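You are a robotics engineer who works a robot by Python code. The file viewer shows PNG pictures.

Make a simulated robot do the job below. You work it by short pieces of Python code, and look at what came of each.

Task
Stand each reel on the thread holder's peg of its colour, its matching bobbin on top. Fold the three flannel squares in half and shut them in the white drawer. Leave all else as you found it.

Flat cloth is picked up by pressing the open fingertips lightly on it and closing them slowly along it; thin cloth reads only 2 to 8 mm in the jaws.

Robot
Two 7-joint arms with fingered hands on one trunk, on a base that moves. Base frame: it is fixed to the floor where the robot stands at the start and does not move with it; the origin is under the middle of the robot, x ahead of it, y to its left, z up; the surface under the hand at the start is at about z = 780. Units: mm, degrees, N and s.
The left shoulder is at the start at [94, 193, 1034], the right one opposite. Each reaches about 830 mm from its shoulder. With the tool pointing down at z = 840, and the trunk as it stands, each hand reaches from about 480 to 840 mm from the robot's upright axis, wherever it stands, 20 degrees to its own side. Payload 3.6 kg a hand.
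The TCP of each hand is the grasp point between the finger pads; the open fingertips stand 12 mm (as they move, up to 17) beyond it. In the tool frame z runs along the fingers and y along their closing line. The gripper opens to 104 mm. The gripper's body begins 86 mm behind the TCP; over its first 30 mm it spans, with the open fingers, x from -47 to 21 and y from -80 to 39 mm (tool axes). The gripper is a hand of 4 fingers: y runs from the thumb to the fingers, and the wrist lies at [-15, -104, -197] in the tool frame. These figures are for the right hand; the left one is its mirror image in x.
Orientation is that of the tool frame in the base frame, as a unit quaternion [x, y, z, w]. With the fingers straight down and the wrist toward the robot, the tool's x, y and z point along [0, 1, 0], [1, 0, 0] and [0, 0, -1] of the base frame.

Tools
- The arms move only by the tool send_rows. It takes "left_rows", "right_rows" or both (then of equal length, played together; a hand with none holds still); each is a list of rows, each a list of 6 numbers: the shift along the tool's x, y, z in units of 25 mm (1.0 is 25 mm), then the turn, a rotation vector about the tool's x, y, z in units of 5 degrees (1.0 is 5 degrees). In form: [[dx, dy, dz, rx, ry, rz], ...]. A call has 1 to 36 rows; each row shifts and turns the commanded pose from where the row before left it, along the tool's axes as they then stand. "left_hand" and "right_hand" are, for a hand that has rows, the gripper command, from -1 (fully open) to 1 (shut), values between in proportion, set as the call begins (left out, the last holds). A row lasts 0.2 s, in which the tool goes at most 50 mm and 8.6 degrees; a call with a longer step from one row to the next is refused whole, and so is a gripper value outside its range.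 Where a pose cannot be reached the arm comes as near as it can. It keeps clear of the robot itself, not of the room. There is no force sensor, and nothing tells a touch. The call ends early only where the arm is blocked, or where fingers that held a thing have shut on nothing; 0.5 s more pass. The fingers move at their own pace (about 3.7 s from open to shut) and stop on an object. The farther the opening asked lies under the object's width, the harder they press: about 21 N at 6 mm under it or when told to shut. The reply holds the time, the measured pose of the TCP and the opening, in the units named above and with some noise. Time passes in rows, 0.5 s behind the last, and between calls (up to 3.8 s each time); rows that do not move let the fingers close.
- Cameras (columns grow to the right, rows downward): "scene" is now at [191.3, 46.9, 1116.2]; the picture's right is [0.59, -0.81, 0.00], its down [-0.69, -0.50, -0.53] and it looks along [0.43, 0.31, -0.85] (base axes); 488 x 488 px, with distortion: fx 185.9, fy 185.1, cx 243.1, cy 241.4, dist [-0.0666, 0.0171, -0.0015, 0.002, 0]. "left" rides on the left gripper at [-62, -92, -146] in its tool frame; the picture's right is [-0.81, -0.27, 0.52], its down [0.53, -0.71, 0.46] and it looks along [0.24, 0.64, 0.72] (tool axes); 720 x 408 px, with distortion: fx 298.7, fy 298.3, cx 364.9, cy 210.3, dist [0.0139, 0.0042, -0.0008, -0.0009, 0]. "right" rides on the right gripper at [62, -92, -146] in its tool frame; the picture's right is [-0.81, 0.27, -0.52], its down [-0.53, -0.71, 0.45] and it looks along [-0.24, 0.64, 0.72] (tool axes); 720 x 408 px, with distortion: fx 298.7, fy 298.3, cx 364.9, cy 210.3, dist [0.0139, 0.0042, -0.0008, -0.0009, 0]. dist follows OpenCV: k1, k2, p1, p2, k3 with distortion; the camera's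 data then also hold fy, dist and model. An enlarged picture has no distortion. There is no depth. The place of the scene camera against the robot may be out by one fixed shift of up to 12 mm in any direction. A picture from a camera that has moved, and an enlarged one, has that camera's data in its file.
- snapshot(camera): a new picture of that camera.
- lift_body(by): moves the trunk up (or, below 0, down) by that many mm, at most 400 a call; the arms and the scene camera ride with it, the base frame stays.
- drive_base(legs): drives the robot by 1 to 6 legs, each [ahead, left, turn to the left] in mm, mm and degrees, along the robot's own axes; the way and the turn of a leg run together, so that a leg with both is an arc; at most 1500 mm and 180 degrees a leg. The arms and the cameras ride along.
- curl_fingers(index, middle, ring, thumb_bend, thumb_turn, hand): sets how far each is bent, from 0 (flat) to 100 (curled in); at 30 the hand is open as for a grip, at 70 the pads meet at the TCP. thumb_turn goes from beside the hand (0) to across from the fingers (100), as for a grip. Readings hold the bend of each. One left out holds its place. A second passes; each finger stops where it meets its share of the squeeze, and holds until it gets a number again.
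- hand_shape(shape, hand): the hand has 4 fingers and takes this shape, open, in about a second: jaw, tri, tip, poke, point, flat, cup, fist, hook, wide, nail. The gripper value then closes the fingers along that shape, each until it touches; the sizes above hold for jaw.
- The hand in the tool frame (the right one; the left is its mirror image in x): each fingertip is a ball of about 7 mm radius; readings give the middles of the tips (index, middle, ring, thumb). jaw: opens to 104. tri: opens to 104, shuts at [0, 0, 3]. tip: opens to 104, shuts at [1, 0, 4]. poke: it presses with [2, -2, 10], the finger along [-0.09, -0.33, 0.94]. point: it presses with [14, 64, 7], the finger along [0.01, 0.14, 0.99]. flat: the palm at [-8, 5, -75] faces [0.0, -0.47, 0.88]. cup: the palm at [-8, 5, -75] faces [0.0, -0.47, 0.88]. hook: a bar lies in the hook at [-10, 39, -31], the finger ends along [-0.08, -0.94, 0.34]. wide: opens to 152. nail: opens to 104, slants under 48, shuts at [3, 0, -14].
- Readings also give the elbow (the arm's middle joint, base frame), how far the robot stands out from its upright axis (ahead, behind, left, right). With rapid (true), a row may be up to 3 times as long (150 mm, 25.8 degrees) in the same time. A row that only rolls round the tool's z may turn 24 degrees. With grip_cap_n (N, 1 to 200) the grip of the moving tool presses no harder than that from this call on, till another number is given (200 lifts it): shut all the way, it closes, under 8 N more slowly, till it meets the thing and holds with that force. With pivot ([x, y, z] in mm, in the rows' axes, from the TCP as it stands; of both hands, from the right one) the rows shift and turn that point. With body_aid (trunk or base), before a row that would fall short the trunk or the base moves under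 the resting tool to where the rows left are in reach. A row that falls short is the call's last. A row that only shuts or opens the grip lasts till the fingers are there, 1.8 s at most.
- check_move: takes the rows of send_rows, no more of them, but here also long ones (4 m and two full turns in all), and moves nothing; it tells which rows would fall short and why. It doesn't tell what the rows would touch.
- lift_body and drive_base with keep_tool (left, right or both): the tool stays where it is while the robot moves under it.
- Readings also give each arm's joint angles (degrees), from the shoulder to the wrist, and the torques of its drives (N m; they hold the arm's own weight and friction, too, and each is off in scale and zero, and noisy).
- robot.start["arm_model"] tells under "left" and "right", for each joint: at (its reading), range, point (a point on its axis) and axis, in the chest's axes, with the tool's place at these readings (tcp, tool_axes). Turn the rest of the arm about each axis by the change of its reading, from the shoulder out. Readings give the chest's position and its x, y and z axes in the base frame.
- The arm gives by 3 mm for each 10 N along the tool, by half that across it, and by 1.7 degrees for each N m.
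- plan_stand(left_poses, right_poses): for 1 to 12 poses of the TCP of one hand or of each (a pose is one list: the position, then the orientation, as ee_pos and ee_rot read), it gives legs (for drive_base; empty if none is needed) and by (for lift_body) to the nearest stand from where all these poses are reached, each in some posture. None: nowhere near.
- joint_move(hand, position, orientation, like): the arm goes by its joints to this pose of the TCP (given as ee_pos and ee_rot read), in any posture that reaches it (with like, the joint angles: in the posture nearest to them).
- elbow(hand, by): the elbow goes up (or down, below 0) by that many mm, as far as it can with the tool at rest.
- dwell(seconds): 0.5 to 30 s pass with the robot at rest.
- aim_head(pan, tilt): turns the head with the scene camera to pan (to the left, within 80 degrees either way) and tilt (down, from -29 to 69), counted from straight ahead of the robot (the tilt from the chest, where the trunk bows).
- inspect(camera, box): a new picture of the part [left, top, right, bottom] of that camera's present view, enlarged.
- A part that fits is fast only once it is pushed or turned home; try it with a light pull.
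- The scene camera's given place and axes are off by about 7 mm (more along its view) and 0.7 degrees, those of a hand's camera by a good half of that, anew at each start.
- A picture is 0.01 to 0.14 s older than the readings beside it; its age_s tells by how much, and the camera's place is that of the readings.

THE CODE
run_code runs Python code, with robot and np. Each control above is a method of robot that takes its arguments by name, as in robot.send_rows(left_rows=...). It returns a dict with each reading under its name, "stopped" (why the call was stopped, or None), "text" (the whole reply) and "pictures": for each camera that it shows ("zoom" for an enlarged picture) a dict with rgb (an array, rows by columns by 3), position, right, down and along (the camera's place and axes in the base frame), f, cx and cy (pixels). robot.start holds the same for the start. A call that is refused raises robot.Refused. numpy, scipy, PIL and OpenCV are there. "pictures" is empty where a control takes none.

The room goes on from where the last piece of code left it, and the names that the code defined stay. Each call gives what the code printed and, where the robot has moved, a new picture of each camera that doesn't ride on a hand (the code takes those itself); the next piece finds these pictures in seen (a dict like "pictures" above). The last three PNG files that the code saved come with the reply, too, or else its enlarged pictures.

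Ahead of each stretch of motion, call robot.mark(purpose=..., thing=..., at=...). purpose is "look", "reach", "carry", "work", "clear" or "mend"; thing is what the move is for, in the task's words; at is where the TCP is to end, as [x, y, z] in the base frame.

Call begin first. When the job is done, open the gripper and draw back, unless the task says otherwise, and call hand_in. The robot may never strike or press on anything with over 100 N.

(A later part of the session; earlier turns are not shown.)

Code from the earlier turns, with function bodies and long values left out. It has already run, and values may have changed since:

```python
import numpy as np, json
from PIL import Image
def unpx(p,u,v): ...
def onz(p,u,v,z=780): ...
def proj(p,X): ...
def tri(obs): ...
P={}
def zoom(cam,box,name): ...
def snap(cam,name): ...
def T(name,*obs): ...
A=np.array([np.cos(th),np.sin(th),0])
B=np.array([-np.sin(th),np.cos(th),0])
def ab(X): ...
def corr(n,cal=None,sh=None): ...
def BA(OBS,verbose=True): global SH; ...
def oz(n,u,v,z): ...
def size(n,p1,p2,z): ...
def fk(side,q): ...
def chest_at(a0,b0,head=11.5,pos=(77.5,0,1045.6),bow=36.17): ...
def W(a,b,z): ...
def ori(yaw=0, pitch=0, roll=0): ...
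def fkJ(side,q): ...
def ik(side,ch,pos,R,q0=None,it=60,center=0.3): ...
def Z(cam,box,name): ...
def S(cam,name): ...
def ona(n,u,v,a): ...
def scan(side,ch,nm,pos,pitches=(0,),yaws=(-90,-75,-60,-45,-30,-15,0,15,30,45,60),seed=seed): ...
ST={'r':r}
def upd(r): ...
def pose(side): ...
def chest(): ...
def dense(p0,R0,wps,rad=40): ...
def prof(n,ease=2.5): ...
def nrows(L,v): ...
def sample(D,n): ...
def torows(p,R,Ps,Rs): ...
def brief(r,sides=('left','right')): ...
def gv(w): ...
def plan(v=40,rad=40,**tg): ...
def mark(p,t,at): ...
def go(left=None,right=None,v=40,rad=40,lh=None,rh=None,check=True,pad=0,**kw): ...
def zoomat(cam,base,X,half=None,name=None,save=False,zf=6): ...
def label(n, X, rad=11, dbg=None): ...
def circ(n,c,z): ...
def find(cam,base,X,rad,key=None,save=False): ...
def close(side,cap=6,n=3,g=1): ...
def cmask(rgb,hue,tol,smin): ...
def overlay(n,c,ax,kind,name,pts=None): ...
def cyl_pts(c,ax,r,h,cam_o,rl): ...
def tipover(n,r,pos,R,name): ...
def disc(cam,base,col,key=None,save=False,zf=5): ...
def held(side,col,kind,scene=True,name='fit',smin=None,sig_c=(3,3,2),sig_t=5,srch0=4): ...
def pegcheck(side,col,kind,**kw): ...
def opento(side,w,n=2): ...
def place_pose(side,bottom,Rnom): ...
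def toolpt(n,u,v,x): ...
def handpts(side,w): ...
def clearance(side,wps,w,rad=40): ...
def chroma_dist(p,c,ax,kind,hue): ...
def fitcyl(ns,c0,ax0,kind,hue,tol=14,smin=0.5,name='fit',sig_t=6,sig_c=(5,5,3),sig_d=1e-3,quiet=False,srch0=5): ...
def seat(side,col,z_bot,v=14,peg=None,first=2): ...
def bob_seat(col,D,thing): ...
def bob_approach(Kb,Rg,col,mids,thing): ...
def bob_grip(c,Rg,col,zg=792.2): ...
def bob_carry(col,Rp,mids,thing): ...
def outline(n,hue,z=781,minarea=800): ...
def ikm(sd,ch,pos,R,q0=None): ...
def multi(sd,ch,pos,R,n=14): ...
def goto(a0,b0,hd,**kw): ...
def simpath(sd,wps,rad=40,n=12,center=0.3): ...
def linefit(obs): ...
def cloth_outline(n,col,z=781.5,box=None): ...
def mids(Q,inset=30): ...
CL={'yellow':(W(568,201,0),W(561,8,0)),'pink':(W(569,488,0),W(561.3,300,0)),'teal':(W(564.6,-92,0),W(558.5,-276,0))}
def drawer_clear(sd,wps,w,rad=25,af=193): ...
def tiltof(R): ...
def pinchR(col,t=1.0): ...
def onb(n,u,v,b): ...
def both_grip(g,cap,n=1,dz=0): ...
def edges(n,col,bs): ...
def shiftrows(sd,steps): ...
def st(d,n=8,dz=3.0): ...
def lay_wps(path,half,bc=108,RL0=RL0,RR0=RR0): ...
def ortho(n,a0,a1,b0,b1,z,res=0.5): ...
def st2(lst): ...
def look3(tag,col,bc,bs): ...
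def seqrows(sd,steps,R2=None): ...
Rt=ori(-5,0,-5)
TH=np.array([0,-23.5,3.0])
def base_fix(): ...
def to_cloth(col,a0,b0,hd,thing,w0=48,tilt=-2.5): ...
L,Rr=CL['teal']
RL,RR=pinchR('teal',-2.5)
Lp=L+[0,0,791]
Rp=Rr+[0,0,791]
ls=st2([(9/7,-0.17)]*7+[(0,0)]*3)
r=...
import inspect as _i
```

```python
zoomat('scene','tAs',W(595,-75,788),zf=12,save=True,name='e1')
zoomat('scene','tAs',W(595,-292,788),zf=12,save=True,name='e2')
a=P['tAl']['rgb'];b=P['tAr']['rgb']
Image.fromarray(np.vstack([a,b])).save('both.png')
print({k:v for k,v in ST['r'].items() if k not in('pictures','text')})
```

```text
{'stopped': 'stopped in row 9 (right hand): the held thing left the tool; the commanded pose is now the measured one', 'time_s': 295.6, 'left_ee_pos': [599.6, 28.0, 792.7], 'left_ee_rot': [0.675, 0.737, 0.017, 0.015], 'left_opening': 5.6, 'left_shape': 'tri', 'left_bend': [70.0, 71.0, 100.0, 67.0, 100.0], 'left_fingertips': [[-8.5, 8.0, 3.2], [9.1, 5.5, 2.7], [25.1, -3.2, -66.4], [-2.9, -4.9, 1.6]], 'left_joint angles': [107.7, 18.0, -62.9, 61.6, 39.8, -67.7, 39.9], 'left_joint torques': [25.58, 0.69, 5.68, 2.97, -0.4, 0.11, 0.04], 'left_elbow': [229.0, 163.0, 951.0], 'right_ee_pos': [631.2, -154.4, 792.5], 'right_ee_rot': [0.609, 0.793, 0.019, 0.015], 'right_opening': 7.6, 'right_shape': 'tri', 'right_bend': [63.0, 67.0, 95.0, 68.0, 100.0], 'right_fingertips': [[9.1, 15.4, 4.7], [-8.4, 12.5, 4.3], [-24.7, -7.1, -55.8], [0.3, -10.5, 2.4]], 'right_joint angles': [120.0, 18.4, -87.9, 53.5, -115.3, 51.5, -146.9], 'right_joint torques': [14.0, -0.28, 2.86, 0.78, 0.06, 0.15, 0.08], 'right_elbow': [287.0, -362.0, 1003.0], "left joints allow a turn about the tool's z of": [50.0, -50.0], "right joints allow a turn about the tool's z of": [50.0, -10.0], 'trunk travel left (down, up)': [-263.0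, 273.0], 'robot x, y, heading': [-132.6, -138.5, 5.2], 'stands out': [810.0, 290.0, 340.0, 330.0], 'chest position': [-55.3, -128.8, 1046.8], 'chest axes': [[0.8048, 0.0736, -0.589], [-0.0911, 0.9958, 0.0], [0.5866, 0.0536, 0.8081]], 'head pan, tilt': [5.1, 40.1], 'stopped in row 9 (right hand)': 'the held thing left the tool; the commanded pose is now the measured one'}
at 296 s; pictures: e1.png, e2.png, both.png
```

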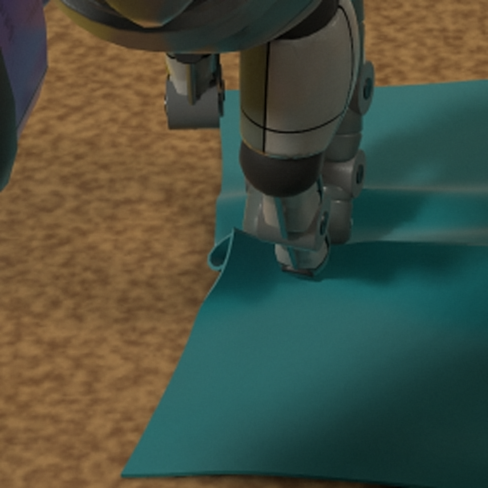

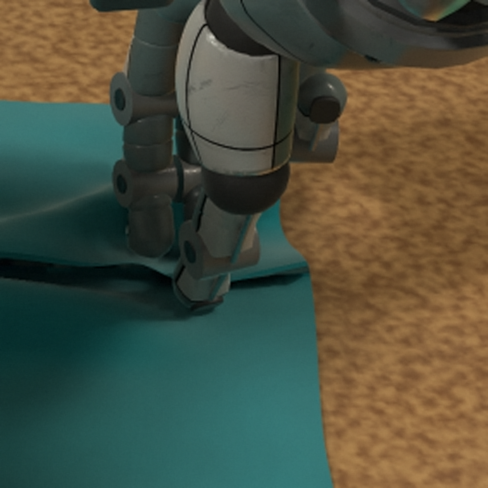

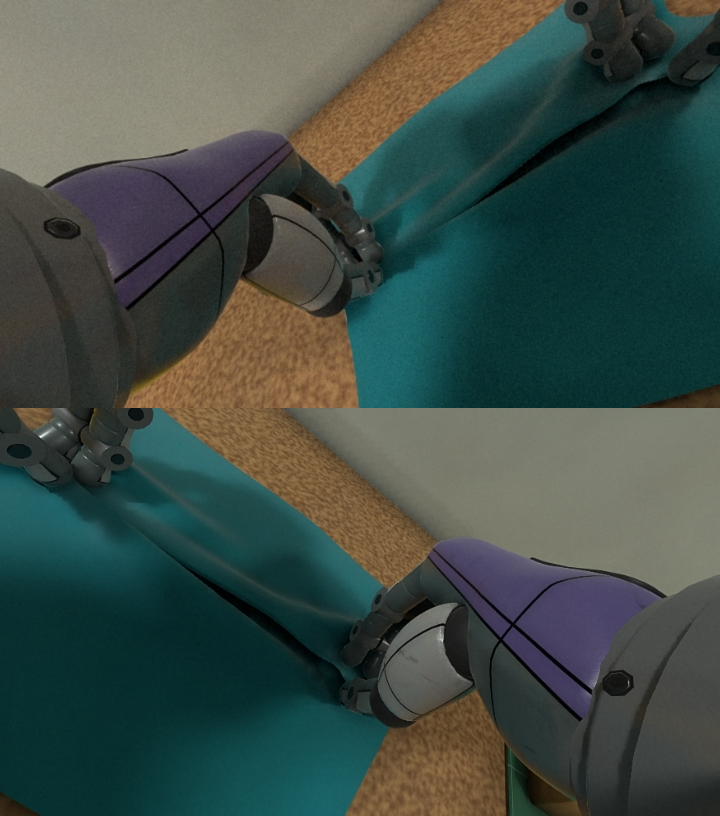

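```python
print(list(ST.keys()), TH, Rt)
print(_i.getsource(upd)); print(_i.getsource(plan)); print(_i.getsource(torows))
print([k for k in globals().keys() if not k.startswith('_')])
for sd in('left','right'):
    p,R=pose(sd)
    print(sd,[ab(p+R@np.array(t)) for t in ST['r'][sd+'_fingertips']], R.T@np.array([0,0,-1]))
```

```text
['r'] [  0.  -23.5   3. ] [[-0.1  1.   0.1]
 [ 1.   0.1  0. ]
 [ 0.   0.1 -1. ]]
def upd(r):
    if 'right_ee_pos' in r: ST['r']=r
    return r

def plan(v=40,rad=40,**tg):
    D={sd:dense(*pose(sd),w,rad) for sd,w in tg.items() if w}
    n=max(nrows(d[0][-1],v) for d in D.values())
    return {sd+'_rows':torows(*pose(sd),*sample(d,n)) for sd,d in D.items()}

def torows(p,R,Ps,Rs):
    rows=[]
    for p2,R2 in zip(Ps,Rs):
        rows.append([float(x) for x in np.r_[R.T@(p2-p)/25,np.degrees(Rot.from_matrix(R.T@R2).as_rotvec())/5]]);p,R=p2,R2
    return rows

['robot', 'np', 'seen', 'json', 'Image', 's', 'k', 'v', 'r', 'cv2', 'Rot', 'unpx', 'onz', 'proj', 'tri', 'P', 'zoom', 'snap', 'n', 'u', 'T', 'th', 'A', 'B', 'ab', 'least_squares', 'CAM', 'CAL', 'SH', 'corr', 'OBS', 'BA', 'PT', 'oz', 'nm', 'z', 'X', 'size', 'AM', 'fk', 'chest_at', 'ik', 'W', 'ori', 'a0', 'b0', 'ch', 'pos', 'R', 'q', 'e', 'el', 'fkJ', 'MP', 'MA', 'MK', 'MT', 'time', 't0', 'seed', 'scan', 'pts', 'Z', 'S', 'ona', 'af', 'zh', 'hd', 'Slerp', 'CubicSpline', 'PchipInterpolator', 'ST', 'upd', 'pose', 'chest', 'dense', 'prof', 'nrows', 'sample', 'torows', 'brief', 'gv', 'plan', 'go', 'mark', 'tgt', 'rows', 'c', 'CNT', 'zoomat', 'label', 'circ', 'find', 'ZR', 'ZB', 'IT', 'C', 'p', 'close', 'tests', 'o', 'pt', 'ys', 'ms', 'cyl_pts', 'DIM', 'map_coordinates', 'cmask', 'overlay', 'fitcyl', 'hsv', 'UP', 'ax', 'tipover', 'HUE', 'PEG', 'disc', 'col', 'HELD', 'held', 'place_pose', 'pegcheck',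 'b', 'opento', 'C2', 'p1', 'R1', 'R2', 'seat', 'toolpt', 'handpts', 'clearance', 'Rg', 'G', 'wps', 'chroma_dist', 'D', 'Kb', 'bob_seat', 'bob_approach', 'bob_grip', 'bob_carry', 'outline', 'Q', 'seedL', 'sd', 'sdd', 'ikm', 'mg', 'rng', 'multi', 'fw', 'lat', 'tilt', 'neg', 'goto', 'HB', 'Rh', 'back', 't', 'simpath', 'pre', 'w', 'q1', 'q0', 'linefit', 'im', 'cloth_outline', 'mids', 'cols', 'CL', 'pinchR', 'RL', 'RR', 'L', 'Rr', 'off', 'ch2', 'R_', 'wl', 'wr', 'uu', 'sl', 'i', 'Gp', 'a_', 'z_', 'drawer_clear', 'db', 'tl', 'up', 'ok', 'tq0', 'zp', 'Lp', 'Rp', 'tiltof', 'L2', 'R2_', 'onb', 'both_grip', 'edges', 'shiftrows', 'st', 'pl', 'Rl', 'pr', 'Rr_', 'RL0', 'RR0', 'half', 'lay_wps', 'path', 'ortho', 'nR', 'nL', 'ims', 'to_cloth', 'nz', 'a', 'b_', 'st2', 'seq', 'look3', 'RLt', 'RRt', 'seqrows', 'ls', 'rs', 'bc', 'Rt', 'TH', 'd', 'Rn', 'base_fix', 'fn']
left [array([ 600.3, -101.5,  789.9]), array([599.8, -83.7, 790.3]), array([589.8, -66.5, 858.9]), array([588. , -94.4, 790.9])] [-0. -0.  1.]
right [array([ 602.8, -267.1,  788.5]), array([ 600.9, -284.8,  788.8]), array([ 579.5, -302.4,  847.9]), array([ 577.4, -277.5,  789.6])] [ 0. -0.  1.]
at 296 s; pictures: none, as the robot has not moved
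```

```python
def tiltR(R,t):
    # set tilt (roll about tool x) to t degrees, keeping yaw
    y=R[:,1].copy();yaw=np.degrees(np.arctan2(y@B,y@A));return ori(yaw,0,t)
tg={}
for sd,pull in(('left',30),('right',8)):
    p,R=pose(sd);R2=tiltR(R,-5)
    th_=p+R@np.array(ST['r'][sd+'_fingertips'][3])
    print(sd,np.degrees(np.arctan2(R[:,1]@B,R[:,1]@A)))
    q=p-A*pull;q[2]=787.8-(R2@np.array([0,-30,3.]))[2]
    tg[sd]=[(q,R2)]
    print(ab(q))
mark('mend','teal flannel square',tg['left'][0][0])
r=go(**tg,v=4.5,lh=gv(46),rh=gv(46),pad=1,grip_cap_n=20)
look3('tB','teal',-184,(-70,-92,-130,-184,-240,-276,-298))
```

```text
left -6.47268278901834
[563.1 -92.1 793.4]
right 3.454555811035871
[ 579.7 -277.1  793.4]
t 298.4 stopped None
left abz [564.  -91.6 794.7] open 45.7 q [104.2, 23.4, -62.8, 75.8, 35.9, -71.4, 46.7] tips [[-9.1, 30.4, 3.7], [8.9, 31.0, 4.3], [24.8, -7.7, -54.7], [-0.6, -30.0, 3.4]] elbow [246.4 142.7 937. ]
right abz [ 580.8 -277.1  794.9] open 46.6 q [119.8, 21.8, -88.7, 60.6, -119.5, 50.7, -141.0] tips [[8.7, 30.3, 4.2], [-9.1, 31.0, 4.6], [-24.8, -7.3, -54.7], [0.1, -32.4, 3.0]] elbow [ 202.3 -430.  1003. ]
[(-70, 477.1, 588.6), (-92, 482.3, 594.2), (-130, 495.1, 686.9), (-184, 479.2, 689.9), (-240, 471.5, 682.9), (-276, 461.7, 637.9), (-298, 493.8, 569.0)]
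at 299 s; pictures: scene, tB.png, tBL.png, tBR.png
```

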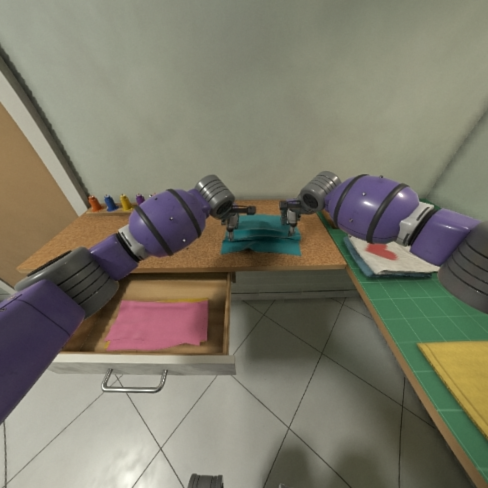

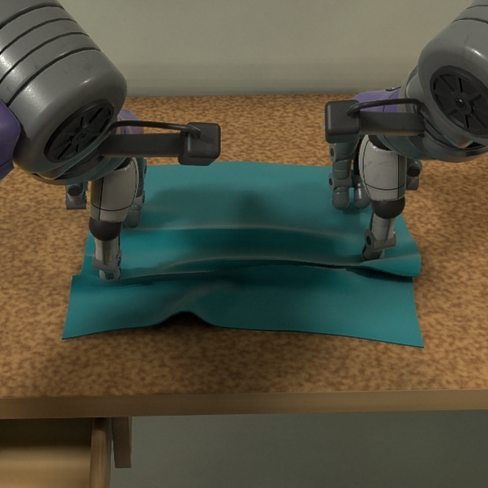

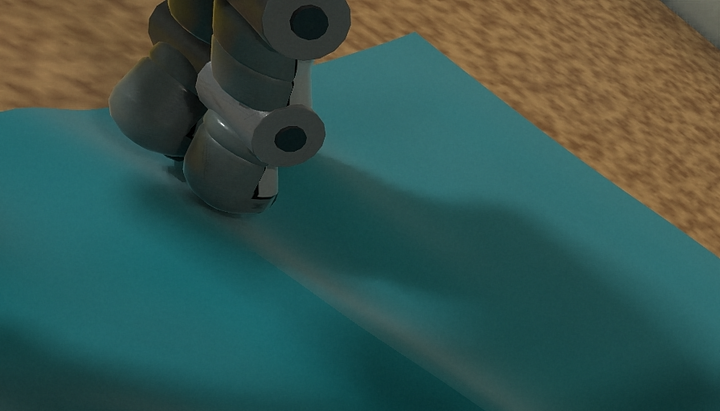

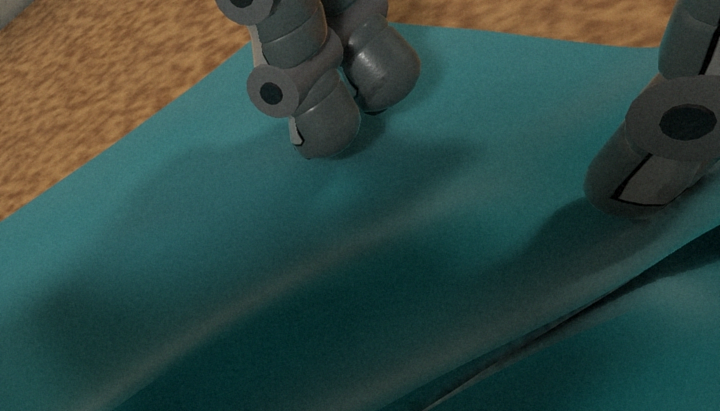

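```python
for nm_,(u,v) in dict(nl=(63,338),nr=(423,346),bump=(188,312),e1=(110,331),e2=(385,341)).items():
    print(nm_,ab(oz('tB',u,v,782)))
for nm_,(u,v,z) in dict(crestL=(100,277,797),footL=(100,312,782),lipR=(400,276,790),footR=(390,290,782)).items():
    print(nm_,ab(oz('tB',u,v,z)))
a=P['tBl']['rgb'];b=P['tBr']['rgb']
Image.fromarray(np.vstack([a,b])).save('both.png')
zoomat('scene','tBs',W(520,-85,788),zf=12,save=True,name='e1')
zoomat('scene','tBs',W(520,-282,788),zf=12,save=True,name='e2')
```

```text
nl [473.2 -55.5 782. ]
nr [ 457.9 -291.8  782. ]
bump [ 496.3 -139.7  782. ]
e1 [479.  -86.6 782. ]
e2 [ 463.4 -268.1  782. ]
crestL [518.  -79.4 797. ]
footL [498.3 -79.2 782. ]
lipR [ 520.6 -290.6  790. ]
footR [ 514.9 -283.6  782. ]
at 299 s; pictures: both.png, e1.png, e2.png
```

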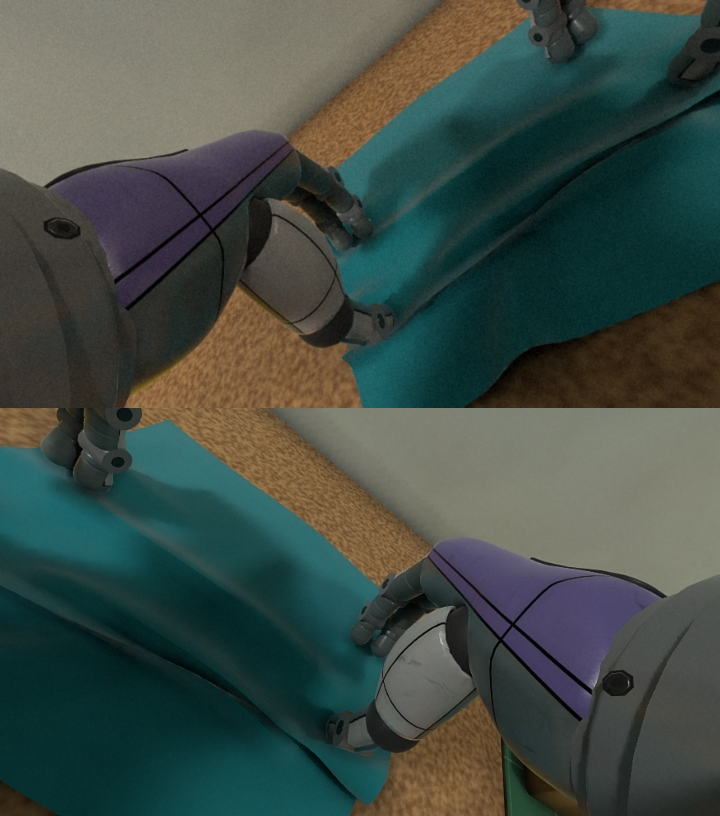

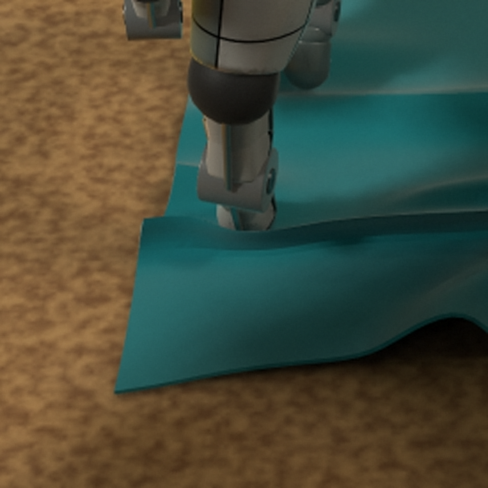

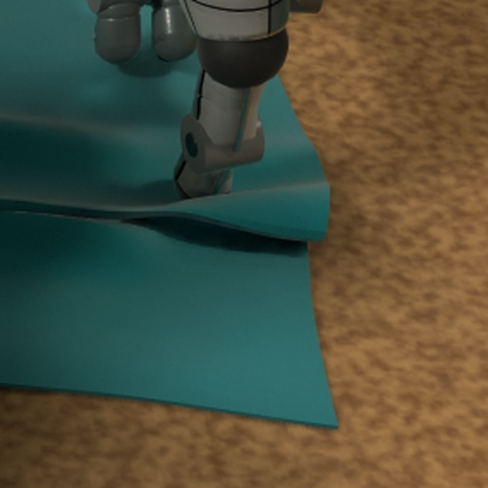

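```python
tg={}
for sd,(a_,b_,da,db_) in dict(left=(492,-87,-39,1),right=(476,-270,-30,-8)).items():
    p,R=pose(sd);R2=tiltR(R,-9);tt=np.array(ST['r'][sd+'_fingertips'][3])
    t0_=ab(p+R@tt);o_=R2@tt
    tg[sd]=[(W(t0_[0]+2,t0_[1],812)-o_,R2),(W(a_,b_,812)-o_,R2),(W(a_,b_,787.6)-o_,R2)]
    globals()['drag_'+sd]=[(W(a_+da,b_+db_,787.6)-o_,R2)]
mark('mend','teal flannel square',drag_left[0][0])
r=go(**tg,v=16,rad=12)
zoomat('scene','tBs',W(562,-184,790),zf=4.5,save=True,name='tC0')
for sd in('left','right'):
    p,R=pose(sd);print(sd,[ab(p+R@np.array(t)) for t in ST['r'][sd+'_fingertips']])
```

```text
t 301.2 stopped None
left abz [519.8 -90.3 796.9] open 46.1 q [99.9, 29.6, -63.5, 92.8, 30.3, -75.6, 55.5] tips [[-9.1, 30.4, 3.7], [8.9, 31.0, 4.3], [24.8, -7.7, -54.7], [-0.6, -30.0, 3.4]] elbow [230.8 176.5 922. ]
right abz [ 505.9 -268.6  797. ] open 45.7 q [118.7, 34.8, -90.1, 90.7, -134.4, 57.1, -120.6] tips [[8.7, 30.3, 4.2], [-9.1, 31.0, 4.6], [-24.8, -7.3, -54.7], [-0.1, -29.6, 3.1]] elbow [ 167.4 -491.2 1000. ]
left [array([ 549.2, -103. ,  798. ]), array([551.9, -85.2, 797.4]), array([506.8, -63.6, 849.7]), array([490.8, -87.6, 788.9])]
right [array([ 535.9, -258.1,  797.4]), array([ 537.7, -275.8,  797.2]), array([ 491.8, -294.1,  850. ]), array([ 477.2, -270.3,  789.4])]
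at 301 s; pictures: scene, tC0.png
```

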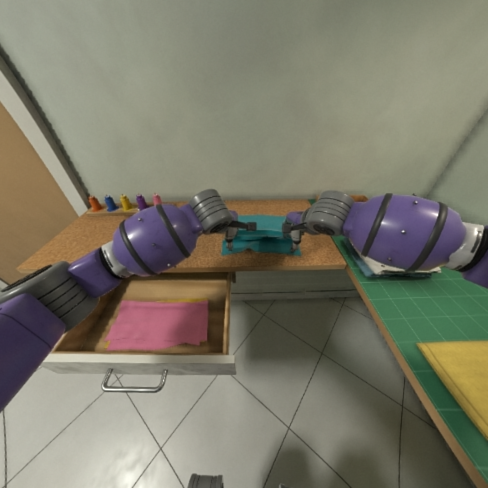

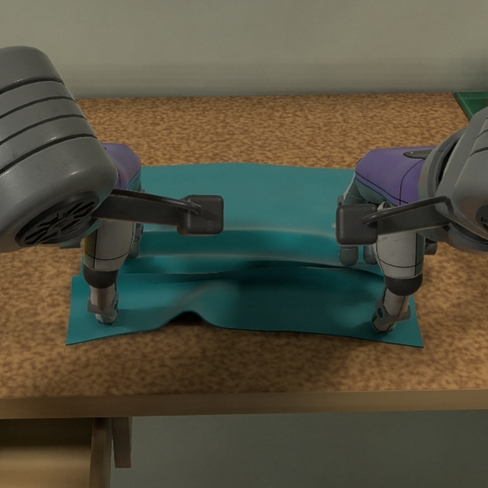

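```python
tg={}
for sd,(da,db_) in dict(left=(-38,1),right=(-31,-8)).items():
    p,R=pose(sd);tg[sd]=[(p+A*da+B*db_,R)]
r=go(**tg,v=6)
look3('tC','teal',-184,(-70,-92,-130,-184,-240,-276,-298))
```

```text
t 303.5 stopped None
left abz [484.7 -88.6 797.3] open 47.2 q [97.4, 32.6, -63.1, 102.5, 28.5, -80.4, 59.4] tips [[-9.1, 30.4, 3.7], [8.9, 31.0, 4.3], [24.8, -7.7, -54.7], [-0.2, -31.1, 3.3]] elbow [220.9 192.8 914. ]
right abz [ 478.1 -276.6  797.1] open 46.6 q [118.2, 39.6, -90.0, 99.0, -136.7, 59.4, -117.3] tips [[8.7, 30.3, 4.2], [-9.1, 31.0, 4.6], [-24.8, -7.3, -54.7], [-0.3, -31.2, 2.8]] elbow [ 150.9 -512.4  999. ]
[(-70, 437.6, 489.2), (-92, 440.5, 681.9), (-130, 445.4, 680.5), (-184, 443.6, 681.8), (-240, 441.9, 673.3), (-276, 436.3, 667.2), (-298, 434.8, 663.3)]
at 303 s; pictures: scene, tC.png, tCL.png, tCR.png
```

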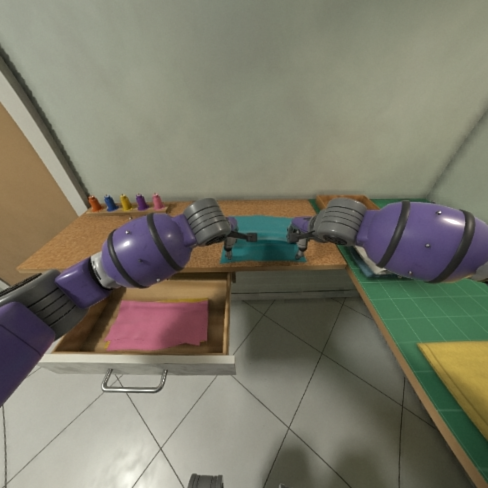

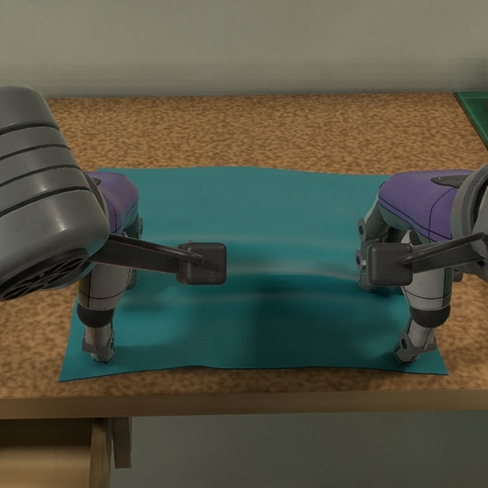

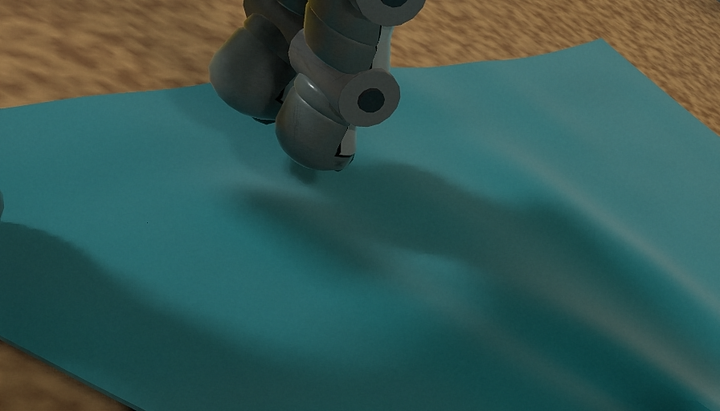

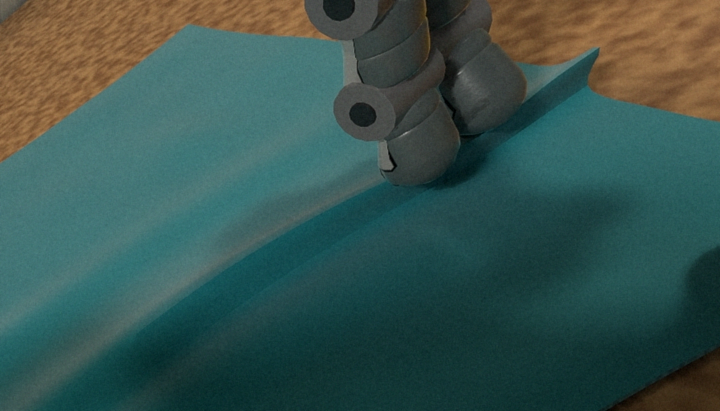

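```python
for nm_,(u,v,z) in dict(crest=(598,48,794),nfoot=(590,93,782),ffoot=(520,66,783),farR=(190,25,782),c2=(340,195,794),f2=(350,232,782),c3=(200,265,792)).items():
    print(nm_,ab(oz('tCR',u,v,z)))
print('farL',ab(oz('tCL',603,40,782)))
for nm_,(u,v,z) in dict(nl=(59,380,782),nr=(447,374,782),cr=(300,270,792),cr2=(250,270,790),ft=(300,290,782),c4=(260,240,788)).items():
    print(nm_,ab(oz('tC',u,v,z)))
```

```text
crest [ 503.5 -306.9  794. ]
nfoot [ 505.7 -308.3  782. ]
ffoot [ 526.7 -313.2  783. ]
farR [ 663.4 -319.5  782. ]
c2 [ 516.  -254.5  794. ]
f2 [ 516.1 -255.6  782. ]
c3 [ 529.5 -224.8  792. ]
farL [684.7 -72.5 782. ]
nl [435.  -55.6 782. ]
nr [ 432.5 -300.   782. ]
cr [ 527.3 -220.5  792. ]
cr2 [ 531.  -185.5  790. ]
ft [ 517.2 -219.9  782. ]
c4 [ 569.  -197.1  788. ]
at 303 s; pictures: none, as the robot has not moved
```

```python
p,R=pose('right');tt=np.array(ST['r']['right_fingertips'][3]);R2=tiltR(R,-18)
t0_=p+R@tt
r=go(right=[(t0_-A*2-R2@tt,R2),(t0_-A*13-R2@tt,R2)],v=5,rad=3)
look3('tD','teal',-184,(-70,-92,-130,-184,-240,-276,-298))
```

```text
t 306.8 stopped None
right abz [ 462.7 -276.9  801.4] open 46.6 q [114.1, 44.4, -89.3, 108.9, -151.8, 59.3, -108.1] tips [[8.7, 30.3, 4.2], [-9.1, 31.0, 4.6], [-24.8, -7.3, -54.7], [-0.3, -31.2, 2.8]] elbow [ 130.8 -530.7  985. ]
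[(-70, 437.6, 491.2), (-92, 442.2, 680.2), (-130, 442.7, 680.5), (-184, 436.5, 680.1), (-240, 433.0, 671.7), (-276, 480.4, 665.6), (-298, 599.2, 663.2)]
at 307 s; pictures: scene, tD.png, tDL.png, tDR.png
```

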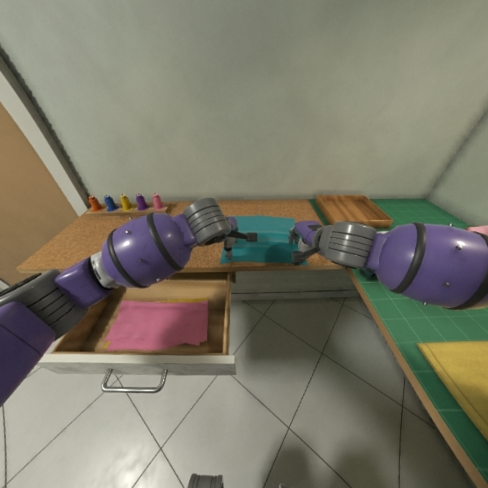

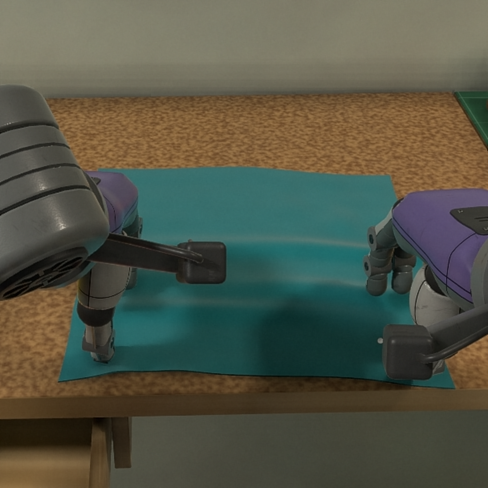

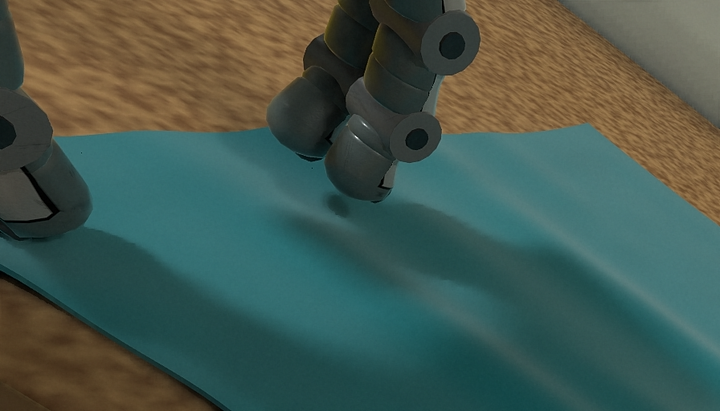

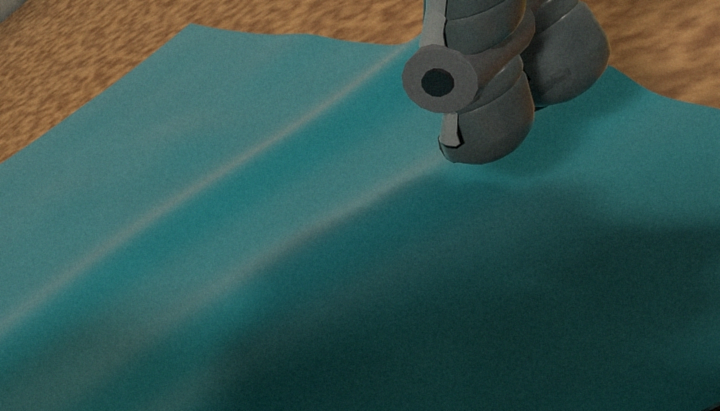

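```python
MID=dict(left=(560.5,-93.5,-8),right=(545,-280.5,1))
tg={}
for sd,(a_,b_,yw) in MID.items():
    p,R=pose(sd);R2=ori(yw,0,-0.8)
    tg[sd]=[(p+np.array([0,0,16]),R),(W(a_,b_,812),R2),(W(a_,b_,792.0),R2)]
mark('reach','teal flannel square',tg['left'][-1][0])
r=go(**tg,v=18,rad=12)
for sd in('left','right'):
    p,R=pose(sd);print(sd,[ab(p+R@np.array(t)) for t in ST['r'][sd+'_fingertips']],R.T@np.array([0,0,-1])*100)
look3('tE','teal',-184,(-70,-92,-130,-184,-240,-276,-298))
```

```text
t 309.3 stopped None
left abz [559.  -93.9 792.1] open 47.3 q [104.9, 21.5, -61.7, 72.0, 39.7, -73.3, 42.2] tips [[-9.1, 30.4, 3.7], [8.9, 31.0, 4.3], [24.8, -7.7, -54.7], [1.6, -31.9, 2.5]] elbow [249.7 133.9 940. ]
right abz [ 543.4 -280.2  792.1] open 46.6 q [119.8, 26.1, -88.4, 70.3, -120.6, 58.0, -134.7] tips [[8.7, 30.3, 4.2], [-9.1, 31.0, 4.6], [-24.8, -7.3, -54.7], [0.9, -32.0, 3.1]] elbow [ 193.1 -450.5 1005. ]
left [array([ 587.9, -107.2,  788.8]), array([591. , -89.5, 788.3]), array([554.1, -68.3, 846.7]), array([527.7, -87.9, 789.2])] [ -0.2  -1.4 100. ]
right [array([ 573.6, -271. ,  788.3]), array([ 574.5, -288.8,  787.9]), array([ 535.6, -305.1,  846.7]), array([ 511.4, -279.7,  788.5])] [ -0.1  -1.4 100. ]
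[(-70, 430.3, 588.2), (-92, 433.8, 589.9), (-130, 436.0, 673.8), (-184, 431.7, 676.6), (-240, 429.0, 669.8), (-276, 422.8, 663.8), (-298, 419.6, 525.7)]
at 309 s; pictures: scene, tE.png, tEL.png, tER.png
```

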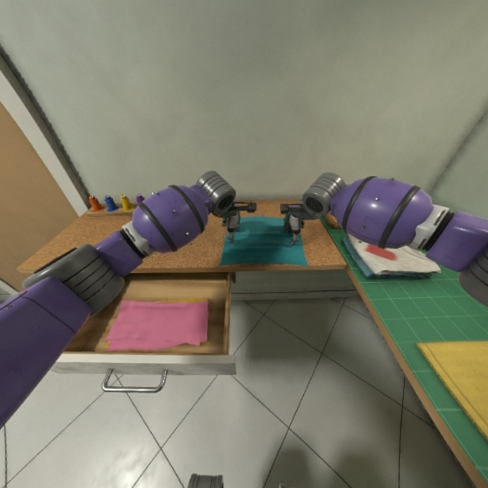

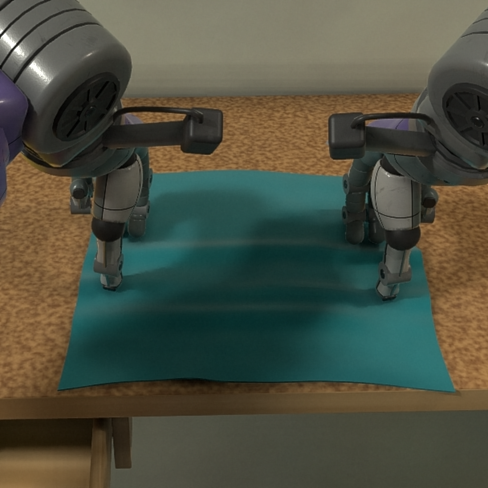

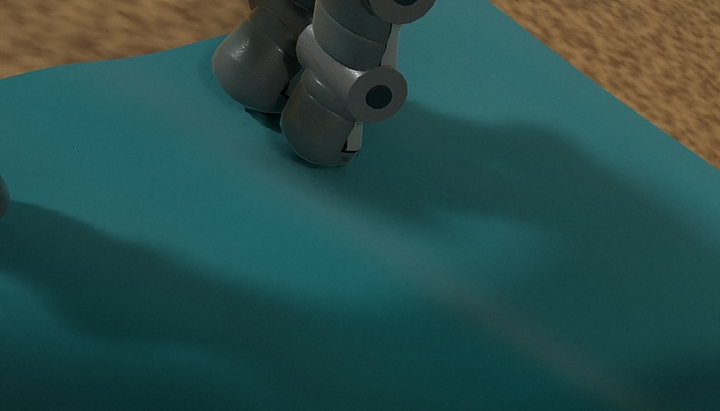

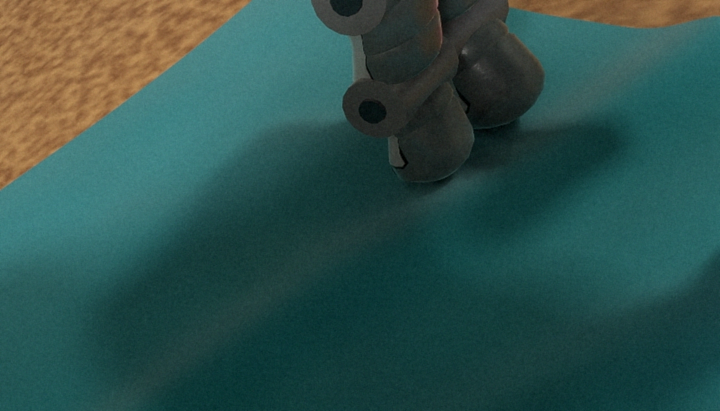

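```python
tq0={sd:np.array(ST['r'][sd+'_joint torques']) for sd in('left','right')}
rows={}
for sd,sh in(('left',-3.5),('right',0)):
    p,R=pose(sd);tt=np.array(ST['r'][sd+'_fingertips'][3]);R2=tiltR(R,1.4)
    p2=p+R@tt-R2@tt+A*sh+np.array([0,0,-0.3])
    rows[sd+'_rows']=torows(p,R,[p+A*sh*0.6,p+A*sh,p2],[R,R,R2])
mark('work','teal flannel square',pose('left')[0])
r=upd(robot.send_rows(**rows,left_hand=gv(39),right_hand=gv(46),grip_cap_n=20));brief(r)
for sd in('left','right'):
    p,R=pose(sd);print(sd,[ab(p+R@np.array(t)) for t in ST['r'][sd+'_fingertips']],R.T@np.array([0,0,-1])*100,np.array(ST['r'][sd+'_joint torques'])-tq0[sd])
look3('tF','teal',-184,(-70,-92,-130,-184,-240,-276,-298))
```

```text
t 310.9 stopped stopped in row 3 (left hand): the held thing left the tool; the commanded pose is now the measured one
left abz [555.2 -95.  793.4] open 38.9 q [105.3, 21.1, -61.2, 71.5, 41.1, -74.7, 41.4] tips [[-8.9, 28.8, 5.0], [9.0, 27.0, 4.2], [24.8, -7.7, -54.7], [0.5, -27.8, 2.8]] elbow [251.3 131.5 942. ]
right abz [ 544.6 -280.   792.5] open 45.0 q [120.2, 25.0, -88.2, 67.9, -118.5, 58.9, -137.0] tips [[9.1, 28.7, 4.3], [-8.7, 28.5, 3.5], [-24.8, -7.3, -54.7], [0.2, -31.0, 3.5]] elbow [ 195.2 -444.9 1006. ]
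left [array([ 582.4, -107.9,  788. ]), array([583.1, -89.9, 788.7]), array([552. , -69.3, 848.1]), array([527.7, -90.6, 791. ])] [  0.4   1.6 100. ] [ 1.3  0.3  0.2 -0.4 -0.3  0.6 -0.1]
right [array([ 573.1, -270.5,  787.8]), array([ 573.2, -288.3,  788.6]), array([ 538.4, -304.9,  847.3]), array([ 513.6, -280.3,  789.4])] [  0.    1.3 100. ] [ 1.5 -1.   0.9 -0.9  0.1 -0.1 -0. ]
[(-70, 439.7, 595.9), (-92, 441.5, 576.9), (-130, 439.4, 675.2), (-184, 434.2, 678.1), (-240, 429.9, 669.6), (-276, 422.7, 663.5), (-298, 419.6, 531.3)]
at 311 s; pictures: scene, tF.png, tFL.png, tFR.png
```

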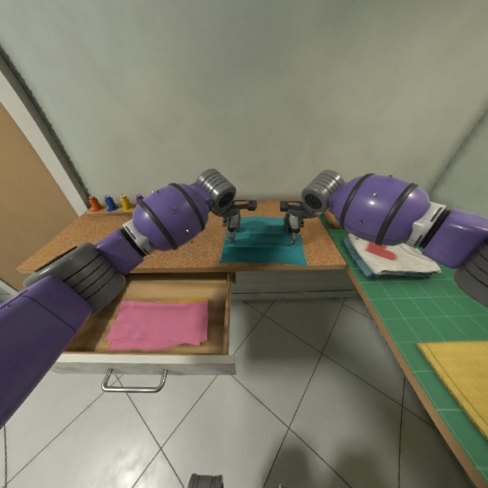

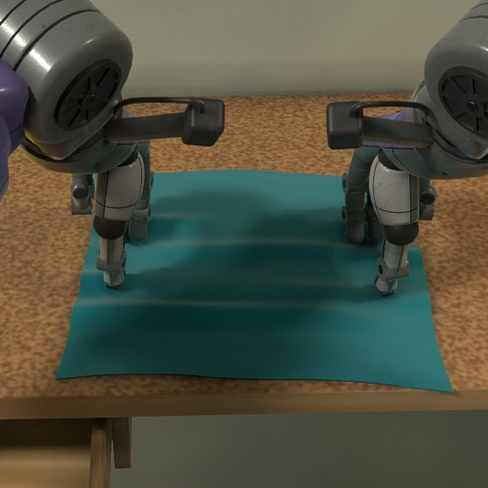

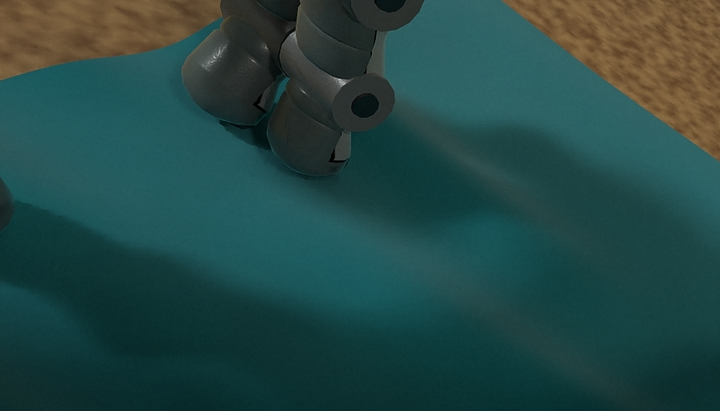

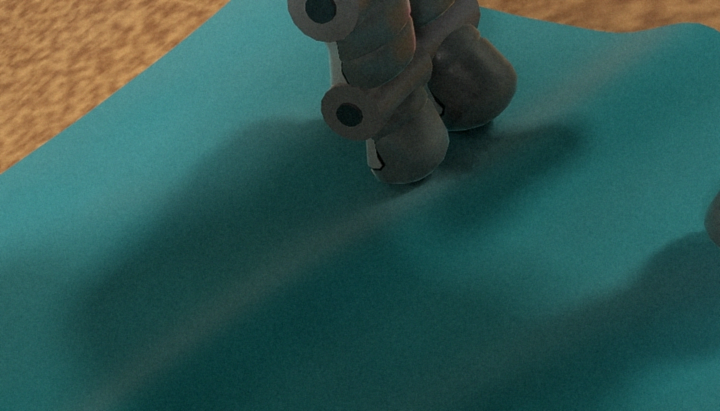

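```python
tq0={sd:np.array(ST['r'][sd+'_joint torques']) for sd in('left','right')}
rows={}
for sd,dz,t_ in(('left',-2.7,-0.3),('right',-1.9,0.4)):
    p,R=pose(sd);R2=tiltR(R,t_)
    rows[sd+'_rows']=torows(p,R,[p+np.array([0,0,dz])],[R2])
r=upd(robot.send_rows(**rows));brief(r)
def tipsw():
    for sd in('left','right'):
        p,R=pose(sd);print(sd,[ab(p+R@np.array(ST['r'][sd+'_fingertips'][i])) for i in(0,1,3)],R.T@np.array([0,0,-1])*100,np.array(ST['r'][sd+'_joint torques'])-tq0[sd])
tipsw()
```

```text
t 311.6 stopped None
left abz [555.8 -95.  792.4] open 40.3 q [104.7, 21.5, -61.4, 72.6, 39.8, -74.0, 42.2] tips [[-9.3, 29.2, 4.4], [8.1, 27.9, 4.3], [24.8, -7.7, -54.7], [0.3, -26.2, 3.1]] elbow [249.7 133.9 940. ]
right abz [ 544.6 -279.9  792. ] open 45.7 q [120.1, 25.1, -88.3, 68.2, -118.9, 58.7, -136.6] tips [[8.4, 30.1, 3.8], [-8.7, 28.5, 3.5], [-24.8, -7.3, -54.7], [0.2, -31.0, 3.5]] elbow [ 195.  -445.8 1006. ]
left [array([ 583.4, -108.3,  788.2]), array([584.6, -90.9, 788.3]), array([529.9, -91. , 789.2])] [  0.   -0.6 100. ] [-3.3  0.5 -1.4  0.6  0.2 -0.7  0.1]
right [array([ 574.6, -271.1,  788. ]), array([ 573.2, -288.2,  788.3]), array([ 513.6, -280.2,  788.7])] [  0.1   0.7 100. ] [-1.   1.  -0.7  0.7  0.  -0.1  0.1]
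at 312 s; pictures: scene
```

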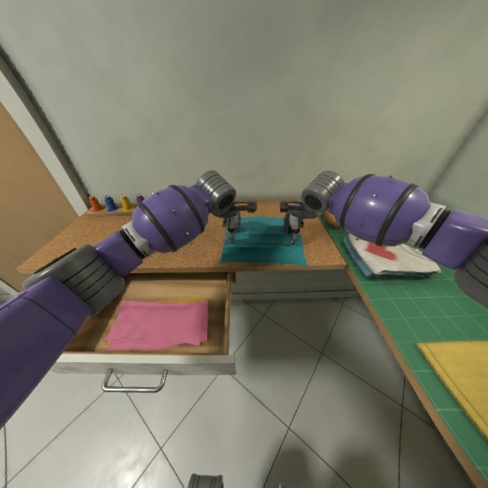

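```python
def gather(wl,wr,sl_,sr_,n=3,dz=-0.3,cap=20):
    rows={}
    for sd,sh in(('left',sl_),('right',sr_)):
        p,R=pose(sd);y=R[:,1]*np.array([1,1,0]);y/=np.linalg.norm(y)
        rows[sd+'_rows']=seqrows(sd,[y*sh/n+np.array([0,0,dz/n])]*n)
    r=upd(robot.send_rows(**rows,left_hand=gv(wl),right_hand=gv(wr),grip_cap_n=cap));brief(r);tipsw()
gather(24,28,8,9)
look3('tG','teal',-184,(-70,-92,-130,-184,-240,-276,-298))
```

```text
t 312.7 stopped None
left abz [564.9 -96.7 790.6] open 22.7 q [105.4, 20.1, -61.4, 69.2, 40.1, -72.8, 40.7] tips [[-8.4, 14.3, 2.2], [9.2, 10.3, -0.2], [25.0, -7.8, -57.7], [-2.3, -1.9, -2.8]] elbow [252.2 126.2 942. ]
right abz [ 554.8 -279.8  791.3] open 28.1 q [120.1, 23.2, -87.9, 64.1, -117.7, 57.9, -139.1] tips [[7.7, 19.2, 2.4], [-9.0, 17.7, 2.2], [-25.3, -7.1, -56.8], [1.0, -12.2, -0.1]] elbow [ 200.  -436.6 1005. ]
left [array([ 577.8, -107. ,  788.5]), array([576.4, -89. , 790.9]), array([562.6, -98.7, 793.4])] [ -0.1  -0.4 100. ] [-1.7  0.6 -0.8  0.5  0.3 -1.7 -0.2]
right [array([ 573.8, -271.8,  788.7]), array([ 572.6, -288.6,  788.9]), array([ 542.5, -279. ,  791.5])] [ -0.1   1.1 100. ] [-1.2  0.6 -1.   0.7  0.3  0.6 -0.1]
[(-70, 463.3, 609.5), (-92, 464.6, 554.9), (-130, 463.2, 673.8), (-184, 456.8, 673.4), (-240, 454.1, 665.0), (-276, 449.3, 659.0), (-298, 446.8, 558.7)]
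at 314 s; pictures: scene, tG.png, tGL.png, tGR.png
```

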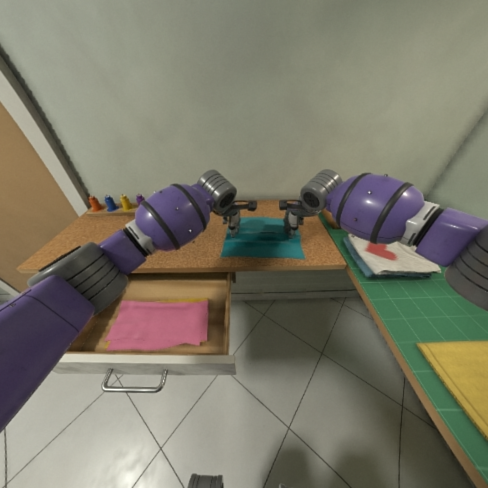

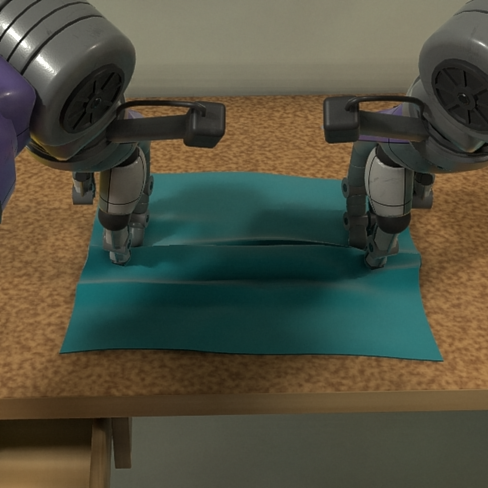

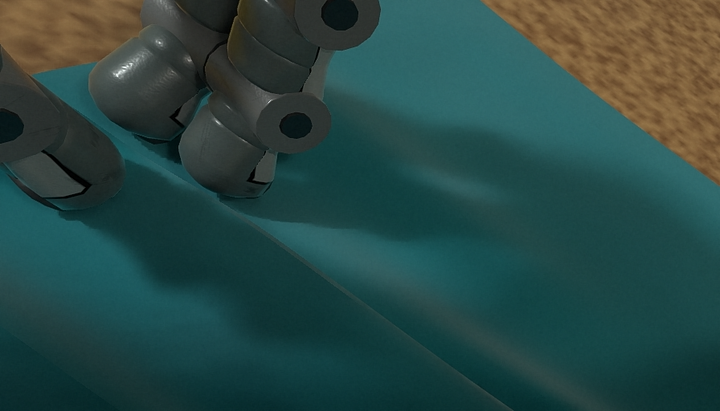

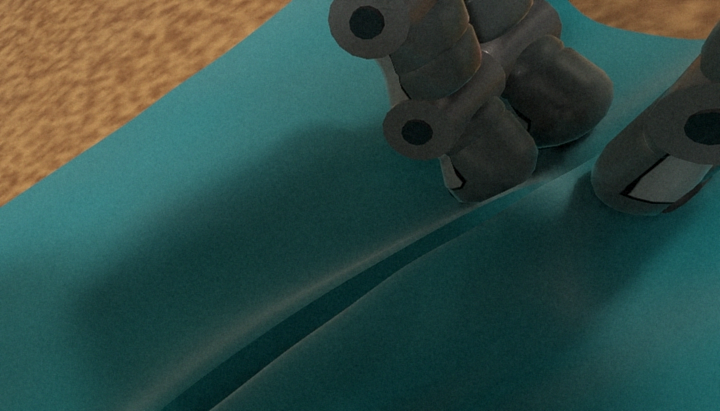

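```python
S('scene','tHs');S('left','tHl');S('right','tHr')
zoomat('scene','tHs',W(565,-82,788),zf=12,save=True,name='e1')
zoomat('scene','tHs',W(555,-290,788),zf=12,save=True,name='e2')
a=P['tHl']['rgb'];b=P['tHr']['rgb']
Image.fromarray(np.vstack([a,b])).save('both.png')
brief(ST['r']);print(ST['r']['left_bend'],ST['r']['right_bend'])
```

```text
t 312.7 stopped None
left abz [564.9 -96.7 790.6] open 22.7 q [105.4, 20.1, -61.4, 69.2, 40.1, -72.8, 40.7] tips [[-8.4, 14.3, 2.2], [9.2, 10.3, -0.2], [25.0, -7.8, -57.7], [-2.3, -1.9, -2.8]] elbow [252.2 126.2 942. ]
right abz [ 554.8 -279.8  791.3] open 28.1 q [120.1, 23.2, -87.9, 64.1, -117.7, 57.9, -139.1] tips [[7.7, 19.2, 2.4], [-9.0, 17.7, 2.2], [-25.3, -7.1, -56.8], [1.0, -12.2, -0.1]] elbow [ 200.  -436.6 1005. ]
[66.0, 70.0, 97.0, 84.0, 100.0] [61.0, 64.0, 96.0, 62.0, 100.0]
at 314 s; pictures: e1.png, e2.png, both.png
```

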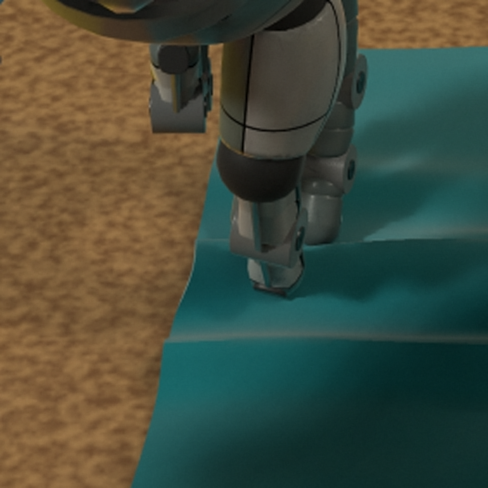

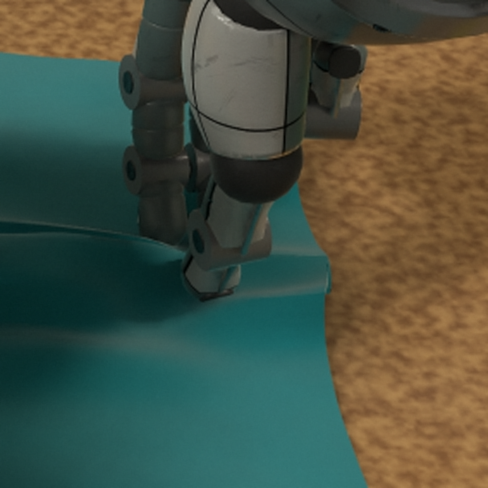

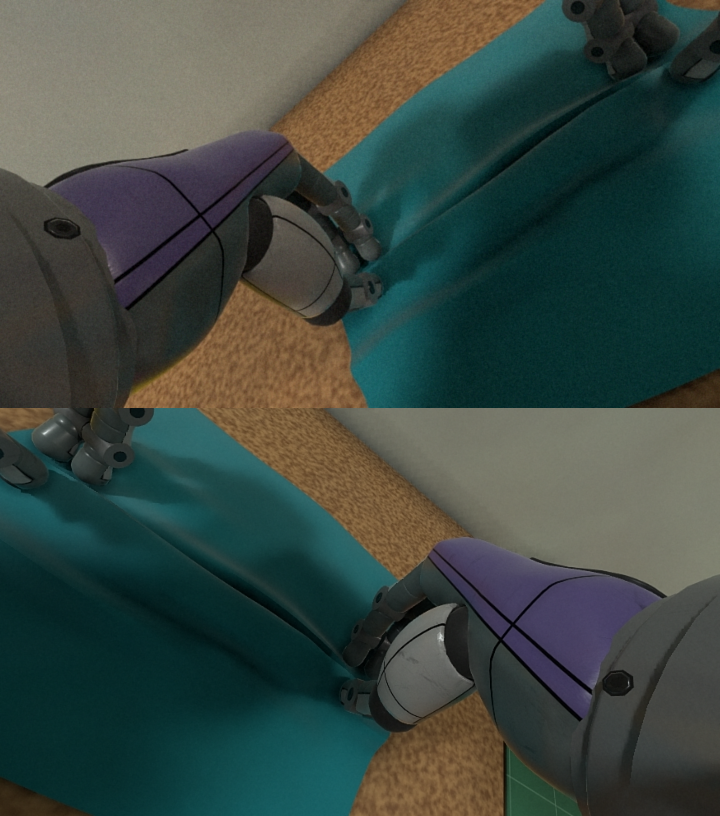

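```python
r=robot.snapshot(camera='scene');print([k for k in r.keys()])
if 'left_fingertips' in r: upd(r);brief(r);tipsw();print(r['left_bend'],r['right_bend'])
print('L lip',ab(oz('tGL',255,225,787)),ab(oz('tGL',150,165,787)),ab(oz('tGL',400,330,788)))
print('R lip',ab(oz('tGR',470,218,787)),ab(oz('tGR',590,165,787)),ab(oz('tGR',330,320,789)))
print('scene lip',ab(oz('e1',200,241,789)),ab(oz('e1',400,240,789)),ab(oz('e2',160,243,789)),ab(oz('e2',325,258,787)),ab(oz('e2',325,292,787)))
print('near hump',ab(oz('e1',170,341,789)),ab(oz('e1',400,338,789)))
```

```text
['stopped', 'text', 'taken', 'pictures']
L lip [ 565.6 -116.6  787. ] [564.2 -97.4 787. ] [ 562.3 -149.5  788. ]
R lip [ 558.7 -261.6  787. ] [ 551.5 -280.3  787. ] [ 558.7 -228.4  789. ]
scene lip [565.9 -70.  789. ] [ 564.4 -126.2  789. ] [ 555.6 -267.3  789. ] [ 549.7 -312.6  787. ] [ 534.7 -308.6  787. ]
near hump [522.1 -64.  789. ] [ 521.3 -125.   789. ]
at 314 s; pictures: none, as the robot has not moved
```

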